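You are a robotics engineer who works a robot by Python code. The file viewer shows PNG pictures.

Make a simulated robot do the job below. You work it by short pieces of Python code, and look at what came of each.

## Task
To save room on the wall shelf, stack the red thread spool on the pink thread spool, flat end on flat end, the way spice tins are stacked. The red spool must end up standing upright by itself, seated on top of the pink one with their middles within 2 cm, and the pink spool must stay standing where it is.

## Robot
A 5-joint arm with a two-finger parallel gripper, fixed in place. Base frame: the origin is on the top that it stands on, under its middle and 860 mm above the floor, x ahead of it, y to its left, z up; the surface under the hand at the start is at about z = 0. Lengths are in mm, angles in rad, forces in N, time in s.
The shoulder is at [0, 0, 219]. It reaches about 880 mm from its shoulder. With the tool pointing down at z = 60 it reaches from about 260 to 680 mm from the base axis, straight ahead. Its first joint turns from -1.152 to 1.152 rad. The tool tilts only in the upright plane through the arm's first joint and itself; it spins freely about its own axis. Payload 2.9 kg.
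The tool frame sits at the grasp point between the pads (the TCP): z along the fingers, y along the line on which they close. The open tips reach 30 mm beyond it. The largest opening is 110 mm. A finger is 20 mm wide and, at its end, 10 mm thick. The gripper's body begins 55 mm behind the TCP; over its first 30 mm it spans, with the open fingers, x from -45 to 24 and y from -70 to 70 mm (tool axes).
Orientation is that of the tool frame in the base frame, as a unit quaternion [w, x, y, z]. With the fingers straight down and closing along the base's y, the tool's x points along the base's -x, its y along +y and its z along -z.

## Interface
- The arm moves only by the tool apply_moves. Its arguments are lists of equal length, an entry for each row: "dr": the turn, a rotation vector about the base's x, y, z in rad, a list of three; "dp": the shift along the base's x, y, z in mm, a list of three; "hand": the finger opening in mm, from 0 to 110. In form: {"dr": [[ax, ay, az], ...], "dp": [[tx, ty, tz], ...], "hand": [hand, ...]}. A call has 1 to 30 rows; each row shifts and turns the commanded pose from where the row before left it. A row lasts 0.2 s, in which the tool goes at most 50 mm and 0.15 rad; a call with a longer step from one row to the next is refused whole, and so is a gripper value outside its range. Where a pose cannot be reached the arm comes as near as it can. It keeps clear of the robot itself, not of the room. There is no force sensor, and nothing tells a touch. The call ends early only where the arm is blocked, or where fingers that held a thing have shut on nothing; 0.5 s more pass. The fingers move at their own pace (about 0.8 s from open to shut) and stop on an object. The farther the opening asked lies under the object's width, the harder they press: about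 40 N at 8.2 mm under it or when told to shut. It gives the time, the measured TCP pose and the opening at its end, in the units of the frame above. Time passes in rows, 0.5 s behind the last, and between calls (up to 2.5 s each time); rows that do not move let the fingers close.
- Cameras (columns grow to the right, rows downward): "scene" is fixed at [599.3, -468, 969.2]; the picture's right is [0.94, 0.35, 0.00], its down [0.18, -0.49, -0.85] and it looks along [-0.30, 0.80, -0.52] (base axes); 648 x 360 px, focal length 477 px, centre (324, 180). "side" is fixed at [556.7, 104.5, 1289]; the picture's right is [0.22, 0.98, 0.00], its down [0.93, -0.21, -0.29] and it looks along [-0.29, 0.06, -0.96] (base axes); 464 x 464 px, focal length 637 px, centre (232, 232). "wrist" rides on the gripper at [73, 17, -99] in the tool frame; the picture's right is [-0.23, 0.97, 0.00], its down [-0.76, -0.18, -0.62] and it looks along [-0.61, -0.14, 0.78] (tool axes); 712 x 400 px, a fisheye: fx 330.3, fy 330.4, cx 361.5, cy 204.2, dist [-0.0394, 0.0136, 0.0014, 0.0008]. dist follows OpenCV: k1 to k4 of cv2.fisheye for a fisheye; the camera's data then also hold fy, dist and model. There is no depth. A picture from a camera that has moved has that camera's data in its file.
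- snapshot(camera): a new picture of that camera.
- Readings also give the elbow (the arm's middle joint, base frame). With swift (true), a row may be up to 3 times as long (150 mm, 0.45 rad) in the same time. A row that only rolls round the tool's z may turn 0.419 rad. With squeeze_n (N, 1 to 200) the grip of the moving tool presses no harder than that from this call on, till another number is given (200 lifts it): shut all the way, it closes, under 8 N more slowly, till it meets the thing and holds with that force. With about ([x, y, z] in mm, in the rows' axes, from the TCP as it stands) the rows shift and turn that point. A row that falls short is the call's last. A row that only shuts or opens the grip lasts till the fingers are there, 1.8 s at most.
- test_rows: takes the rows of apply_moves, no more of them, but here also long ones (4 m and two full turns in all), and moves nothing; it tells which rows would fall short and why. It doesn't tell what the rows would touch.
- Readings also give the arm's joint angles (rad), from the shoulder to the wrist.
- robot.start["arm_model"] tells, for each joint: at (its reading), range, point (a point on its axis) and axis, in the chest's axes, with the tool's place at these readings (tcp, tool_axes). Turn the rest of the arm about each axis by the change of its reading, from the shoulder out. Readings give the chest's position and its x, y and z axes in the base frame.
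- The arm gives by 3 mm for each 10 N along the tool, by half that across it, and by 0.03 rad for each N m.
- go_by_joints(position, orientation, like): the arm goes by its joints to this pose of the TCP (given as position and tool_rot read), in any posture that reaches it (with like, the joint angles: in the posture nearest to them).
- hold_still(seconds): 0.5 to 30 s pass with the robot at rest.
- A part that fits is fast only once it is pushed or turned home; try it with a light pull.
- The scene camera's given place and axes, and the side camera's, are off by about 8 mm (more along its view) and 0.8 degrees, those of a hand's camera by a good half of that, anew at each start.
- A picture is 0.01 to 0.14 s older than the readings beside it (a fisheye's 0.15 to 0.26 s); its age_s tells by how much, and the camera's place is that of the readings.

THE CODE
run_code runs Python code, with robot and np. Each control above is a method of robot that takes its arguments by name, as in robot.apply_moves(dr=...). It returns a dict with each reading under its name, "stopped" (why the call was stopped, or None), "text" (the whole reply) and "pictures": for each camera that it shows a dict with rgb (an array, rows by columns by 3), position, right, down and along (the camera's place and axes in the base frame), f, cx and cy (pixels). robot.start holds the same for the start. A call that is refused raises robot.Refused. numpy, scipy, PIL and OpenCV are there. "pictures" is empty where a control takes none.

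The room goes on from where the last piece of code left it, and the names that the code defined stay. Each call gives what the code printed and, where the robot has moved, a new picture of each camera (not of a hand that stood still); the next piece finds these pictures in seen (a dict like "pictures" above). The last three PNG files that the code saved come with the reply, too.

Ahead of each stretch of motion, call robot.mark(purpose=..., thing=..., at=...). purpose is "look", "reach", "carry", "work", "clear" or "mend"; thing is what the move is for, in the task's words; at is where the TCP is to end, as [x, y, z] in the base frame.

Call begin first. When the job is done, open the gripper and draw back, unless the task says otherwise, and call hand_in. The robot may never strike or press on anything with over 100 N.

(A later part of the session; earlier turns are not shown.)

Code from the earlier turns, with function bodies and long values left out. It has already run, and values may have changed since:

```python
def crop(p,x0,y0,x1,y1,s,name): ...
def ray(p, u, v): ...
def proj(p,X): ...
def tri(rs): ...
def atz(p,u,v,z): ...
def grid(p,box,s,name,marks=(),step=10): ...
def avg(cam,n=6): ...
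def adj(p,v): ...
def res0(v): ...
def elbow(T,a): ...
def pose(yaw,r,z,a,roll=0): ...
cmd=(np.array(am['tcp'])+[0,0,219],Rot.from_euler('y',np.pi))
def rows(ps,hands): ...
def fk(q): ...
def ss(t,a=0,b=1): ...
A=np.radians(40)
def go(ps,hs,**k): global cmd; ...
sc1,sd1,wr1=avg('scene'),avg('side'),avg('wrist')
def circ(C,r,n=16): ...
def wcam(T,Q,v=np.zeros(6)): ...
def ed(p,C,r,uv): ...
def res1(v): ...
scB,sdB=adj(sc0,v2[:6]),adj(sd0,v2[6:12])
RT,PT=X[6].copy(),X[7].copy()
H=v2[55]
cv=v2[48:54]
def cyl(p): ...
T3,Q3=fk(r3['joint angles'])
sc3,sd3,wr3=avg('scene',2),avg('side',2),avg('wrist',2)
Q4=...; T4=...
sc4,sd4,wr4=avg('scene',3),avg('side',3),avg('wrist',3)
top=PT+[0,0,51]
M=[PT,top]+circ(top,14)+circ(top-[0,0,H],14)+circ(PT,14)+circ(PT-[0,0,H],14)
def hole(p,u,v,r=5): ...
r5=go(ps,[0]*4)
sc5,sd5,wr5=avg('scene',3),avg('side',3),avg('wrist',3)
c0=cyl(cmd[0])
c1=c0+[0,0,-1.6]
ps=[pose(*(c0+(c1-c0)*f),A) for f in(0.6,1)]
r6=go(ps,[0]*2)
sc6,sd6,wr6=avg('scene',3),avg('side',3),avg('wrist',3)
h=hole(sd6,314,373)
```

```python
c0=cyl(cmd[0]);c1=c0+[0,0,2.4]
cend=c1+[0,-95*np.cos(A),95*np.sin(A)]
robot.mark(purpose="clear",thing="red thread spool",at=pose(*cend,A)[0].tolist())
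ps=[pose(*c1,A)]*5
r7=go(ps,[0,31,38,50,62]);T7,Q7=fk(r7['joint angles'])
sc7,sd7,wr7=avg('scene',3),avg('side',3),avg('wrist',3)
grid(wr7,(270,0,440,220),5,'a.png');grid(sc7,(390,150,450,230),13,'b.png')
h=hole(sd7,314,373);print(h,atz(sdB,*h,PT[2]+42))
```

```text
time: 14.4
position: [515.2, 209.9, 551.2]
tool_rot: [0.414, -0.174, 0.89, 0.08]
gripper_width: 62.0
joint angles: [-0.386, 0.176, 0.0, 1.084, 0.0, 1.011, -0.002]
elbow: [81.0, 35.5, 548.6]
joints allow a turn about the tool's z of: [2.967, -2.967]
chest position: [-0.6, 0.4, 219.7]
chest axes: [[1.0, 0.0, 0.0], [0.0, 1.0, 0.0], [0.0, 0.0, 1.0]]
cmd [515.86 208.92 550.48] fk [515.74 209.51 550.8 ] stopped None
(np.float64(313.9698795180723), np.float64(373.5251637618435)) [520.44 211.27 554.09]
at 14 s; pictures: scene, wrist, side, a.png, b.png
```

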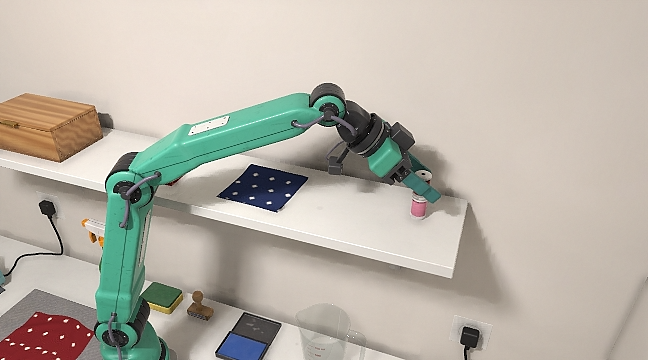

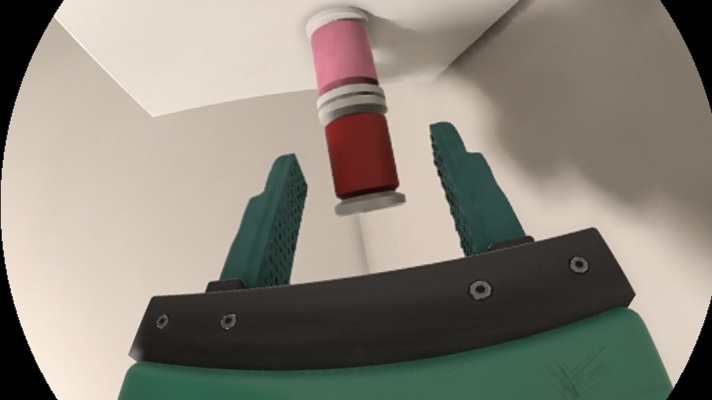

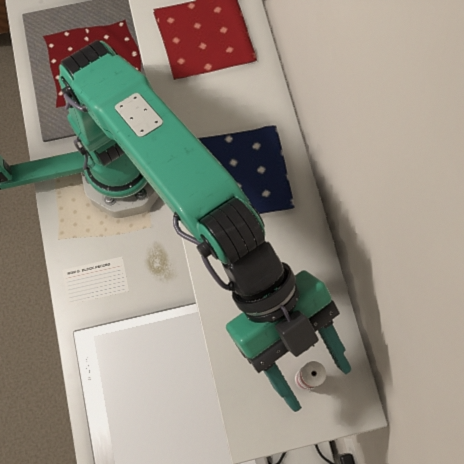

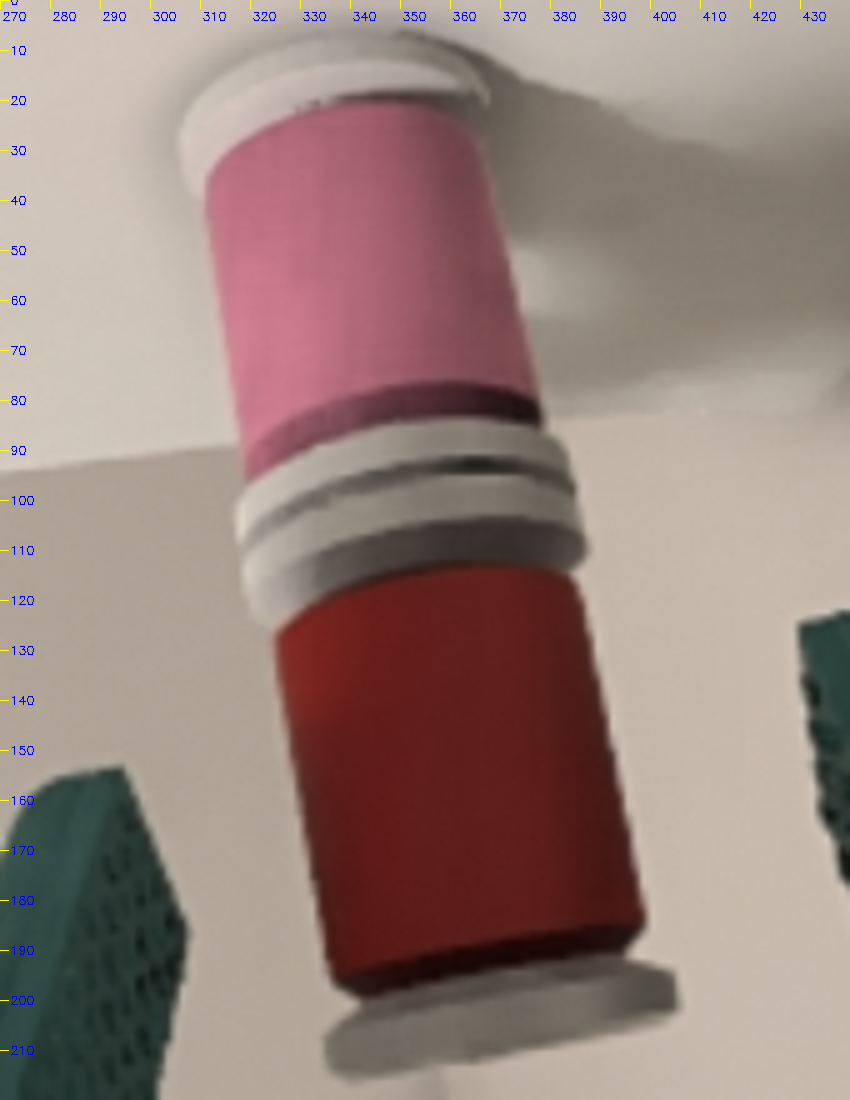

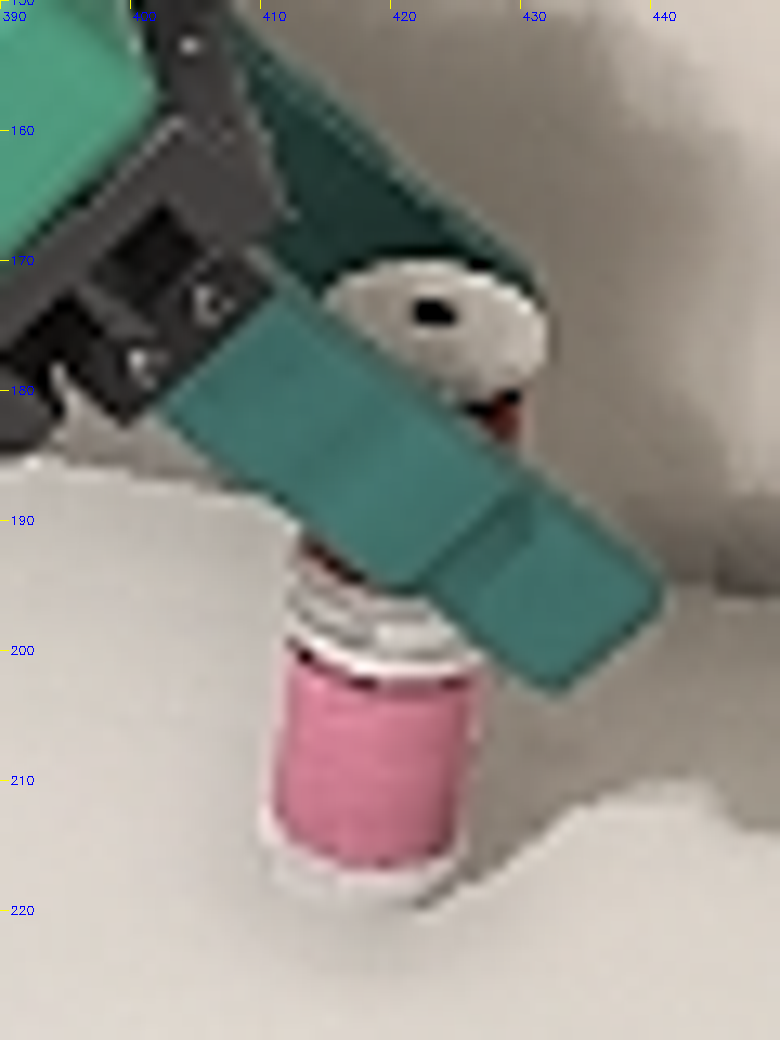

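```python
c0=cyl(cmd[0]);cend=c0+[0,-130*np.cos(A),130*np.sin(A)]
ps=[pose(*(c0+(cend-c0)*ss(i/7)),A) for i in range(1,8)];hs=[68,76,86,98,110,110,110]
tr=robot.test_rows(**rows(ps,hs))['text'];print(tr)
if 'every row is in reach' in tr:
    robot.mark(purpose="clear",thing="red thread spool",at=ps[-1][0].tolist())
    r8=go(ps,hs)
    sc8,sd8,wr8=avg('scene',3),avg('side',3),avg('wrist',3)
    grid(sc8,(390,150,450,230),12,'a.png',[proj(scB,x) for x in circ(PT-[0,0,H],14)]);grid(sd8,(280,340,350,410),10,'b.png')
    h=hole(sd8,314,373);print(h,atz(sdB,*h,PT[2]+42),PT)
```

```text
every row is in reach
time: 16.3
position: [424.3, 172.4, 634.2]
tool_rot: [0.414, -0.174, 0.89, 0.081]
gripper_width: 109.8
joint angles: [-0.386, 0.009, 0.0, 1.0, 0.0, 1.26, 0.0]
elbow: [30.3, 9.4, 558.8]
joints allow a turn about the tool's z of: [2.967, -2.967]
chest position: [-0.6, 0.4, 219.7]
chest axes: [[1.0, 0.0, 0.0], [0.0, 1.0, 0.0], [0.0, 0.0, 1.0]]
cmd [423.55 171.54 634.04] fk [424.64 172.5  635.24] stopped None
(np.float64(313.93269713711703), np.float64(373.5251130085385)) [520.43 211.23 554.09] [520.33 211.1  512.09]
at 16 s; pictures: scene, wrist, side, a.png, b.png
```

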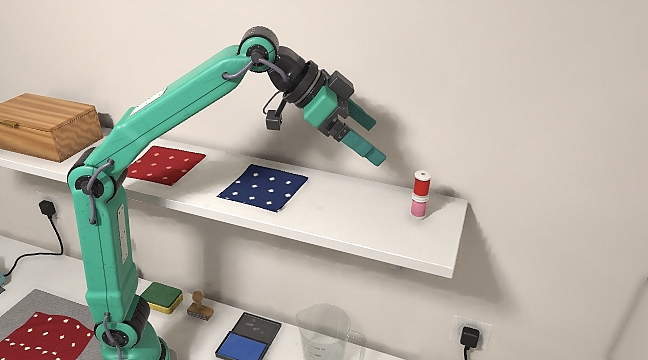

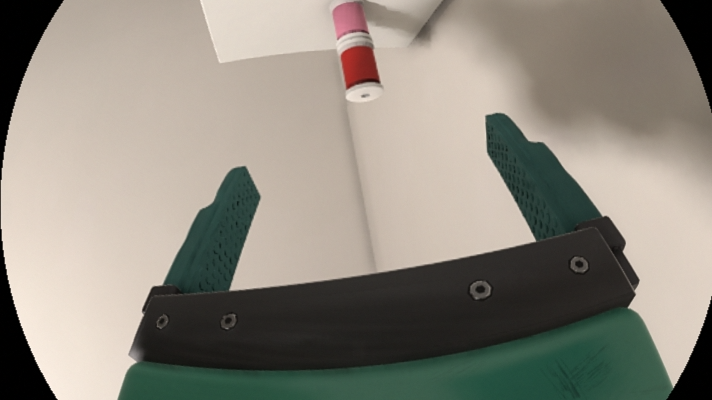

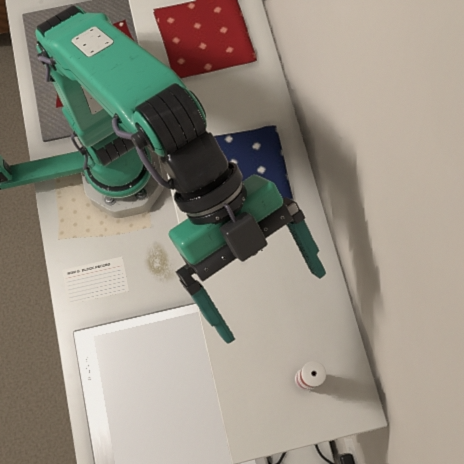

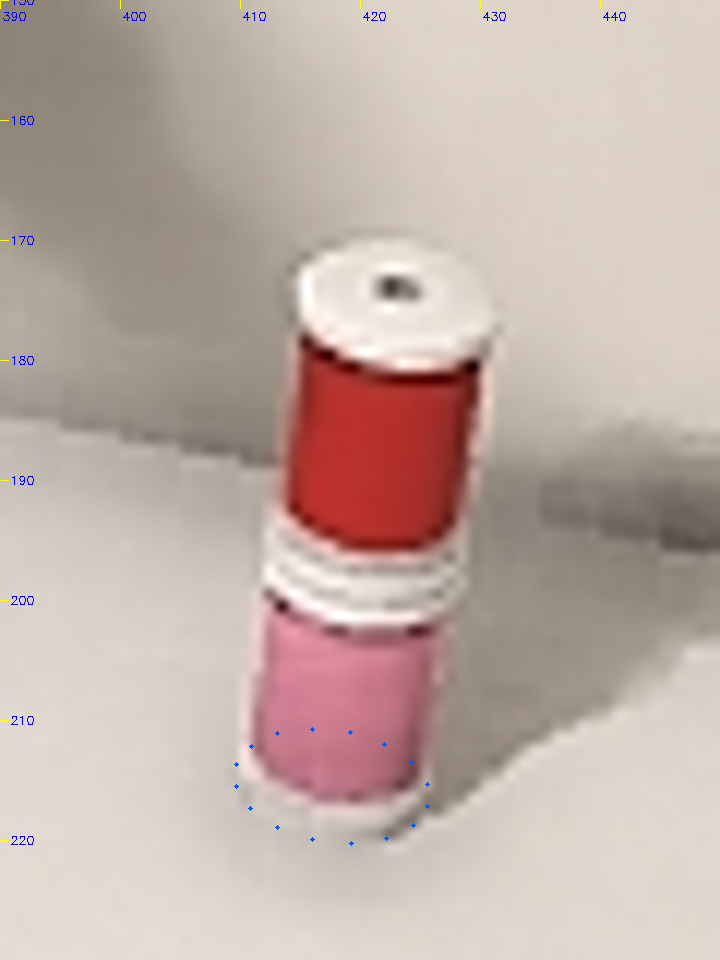

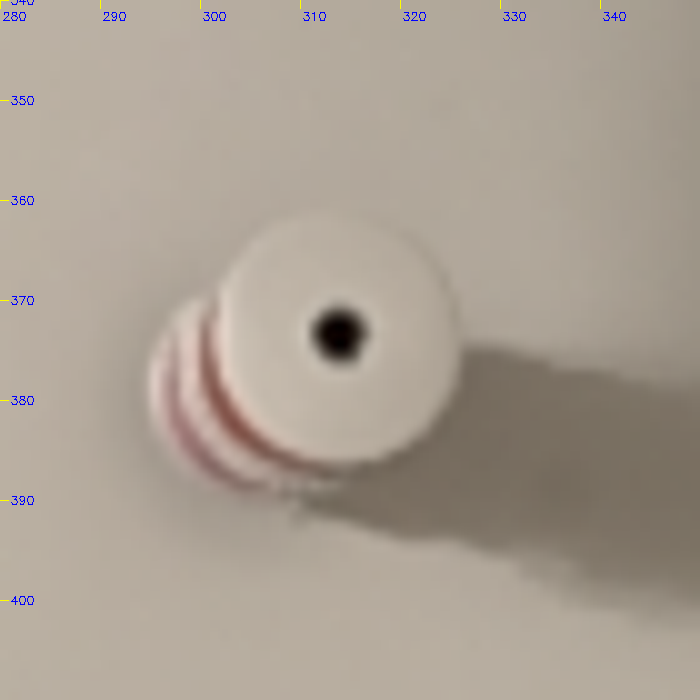

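Request:
hand_in()

```text
Handed in.
```

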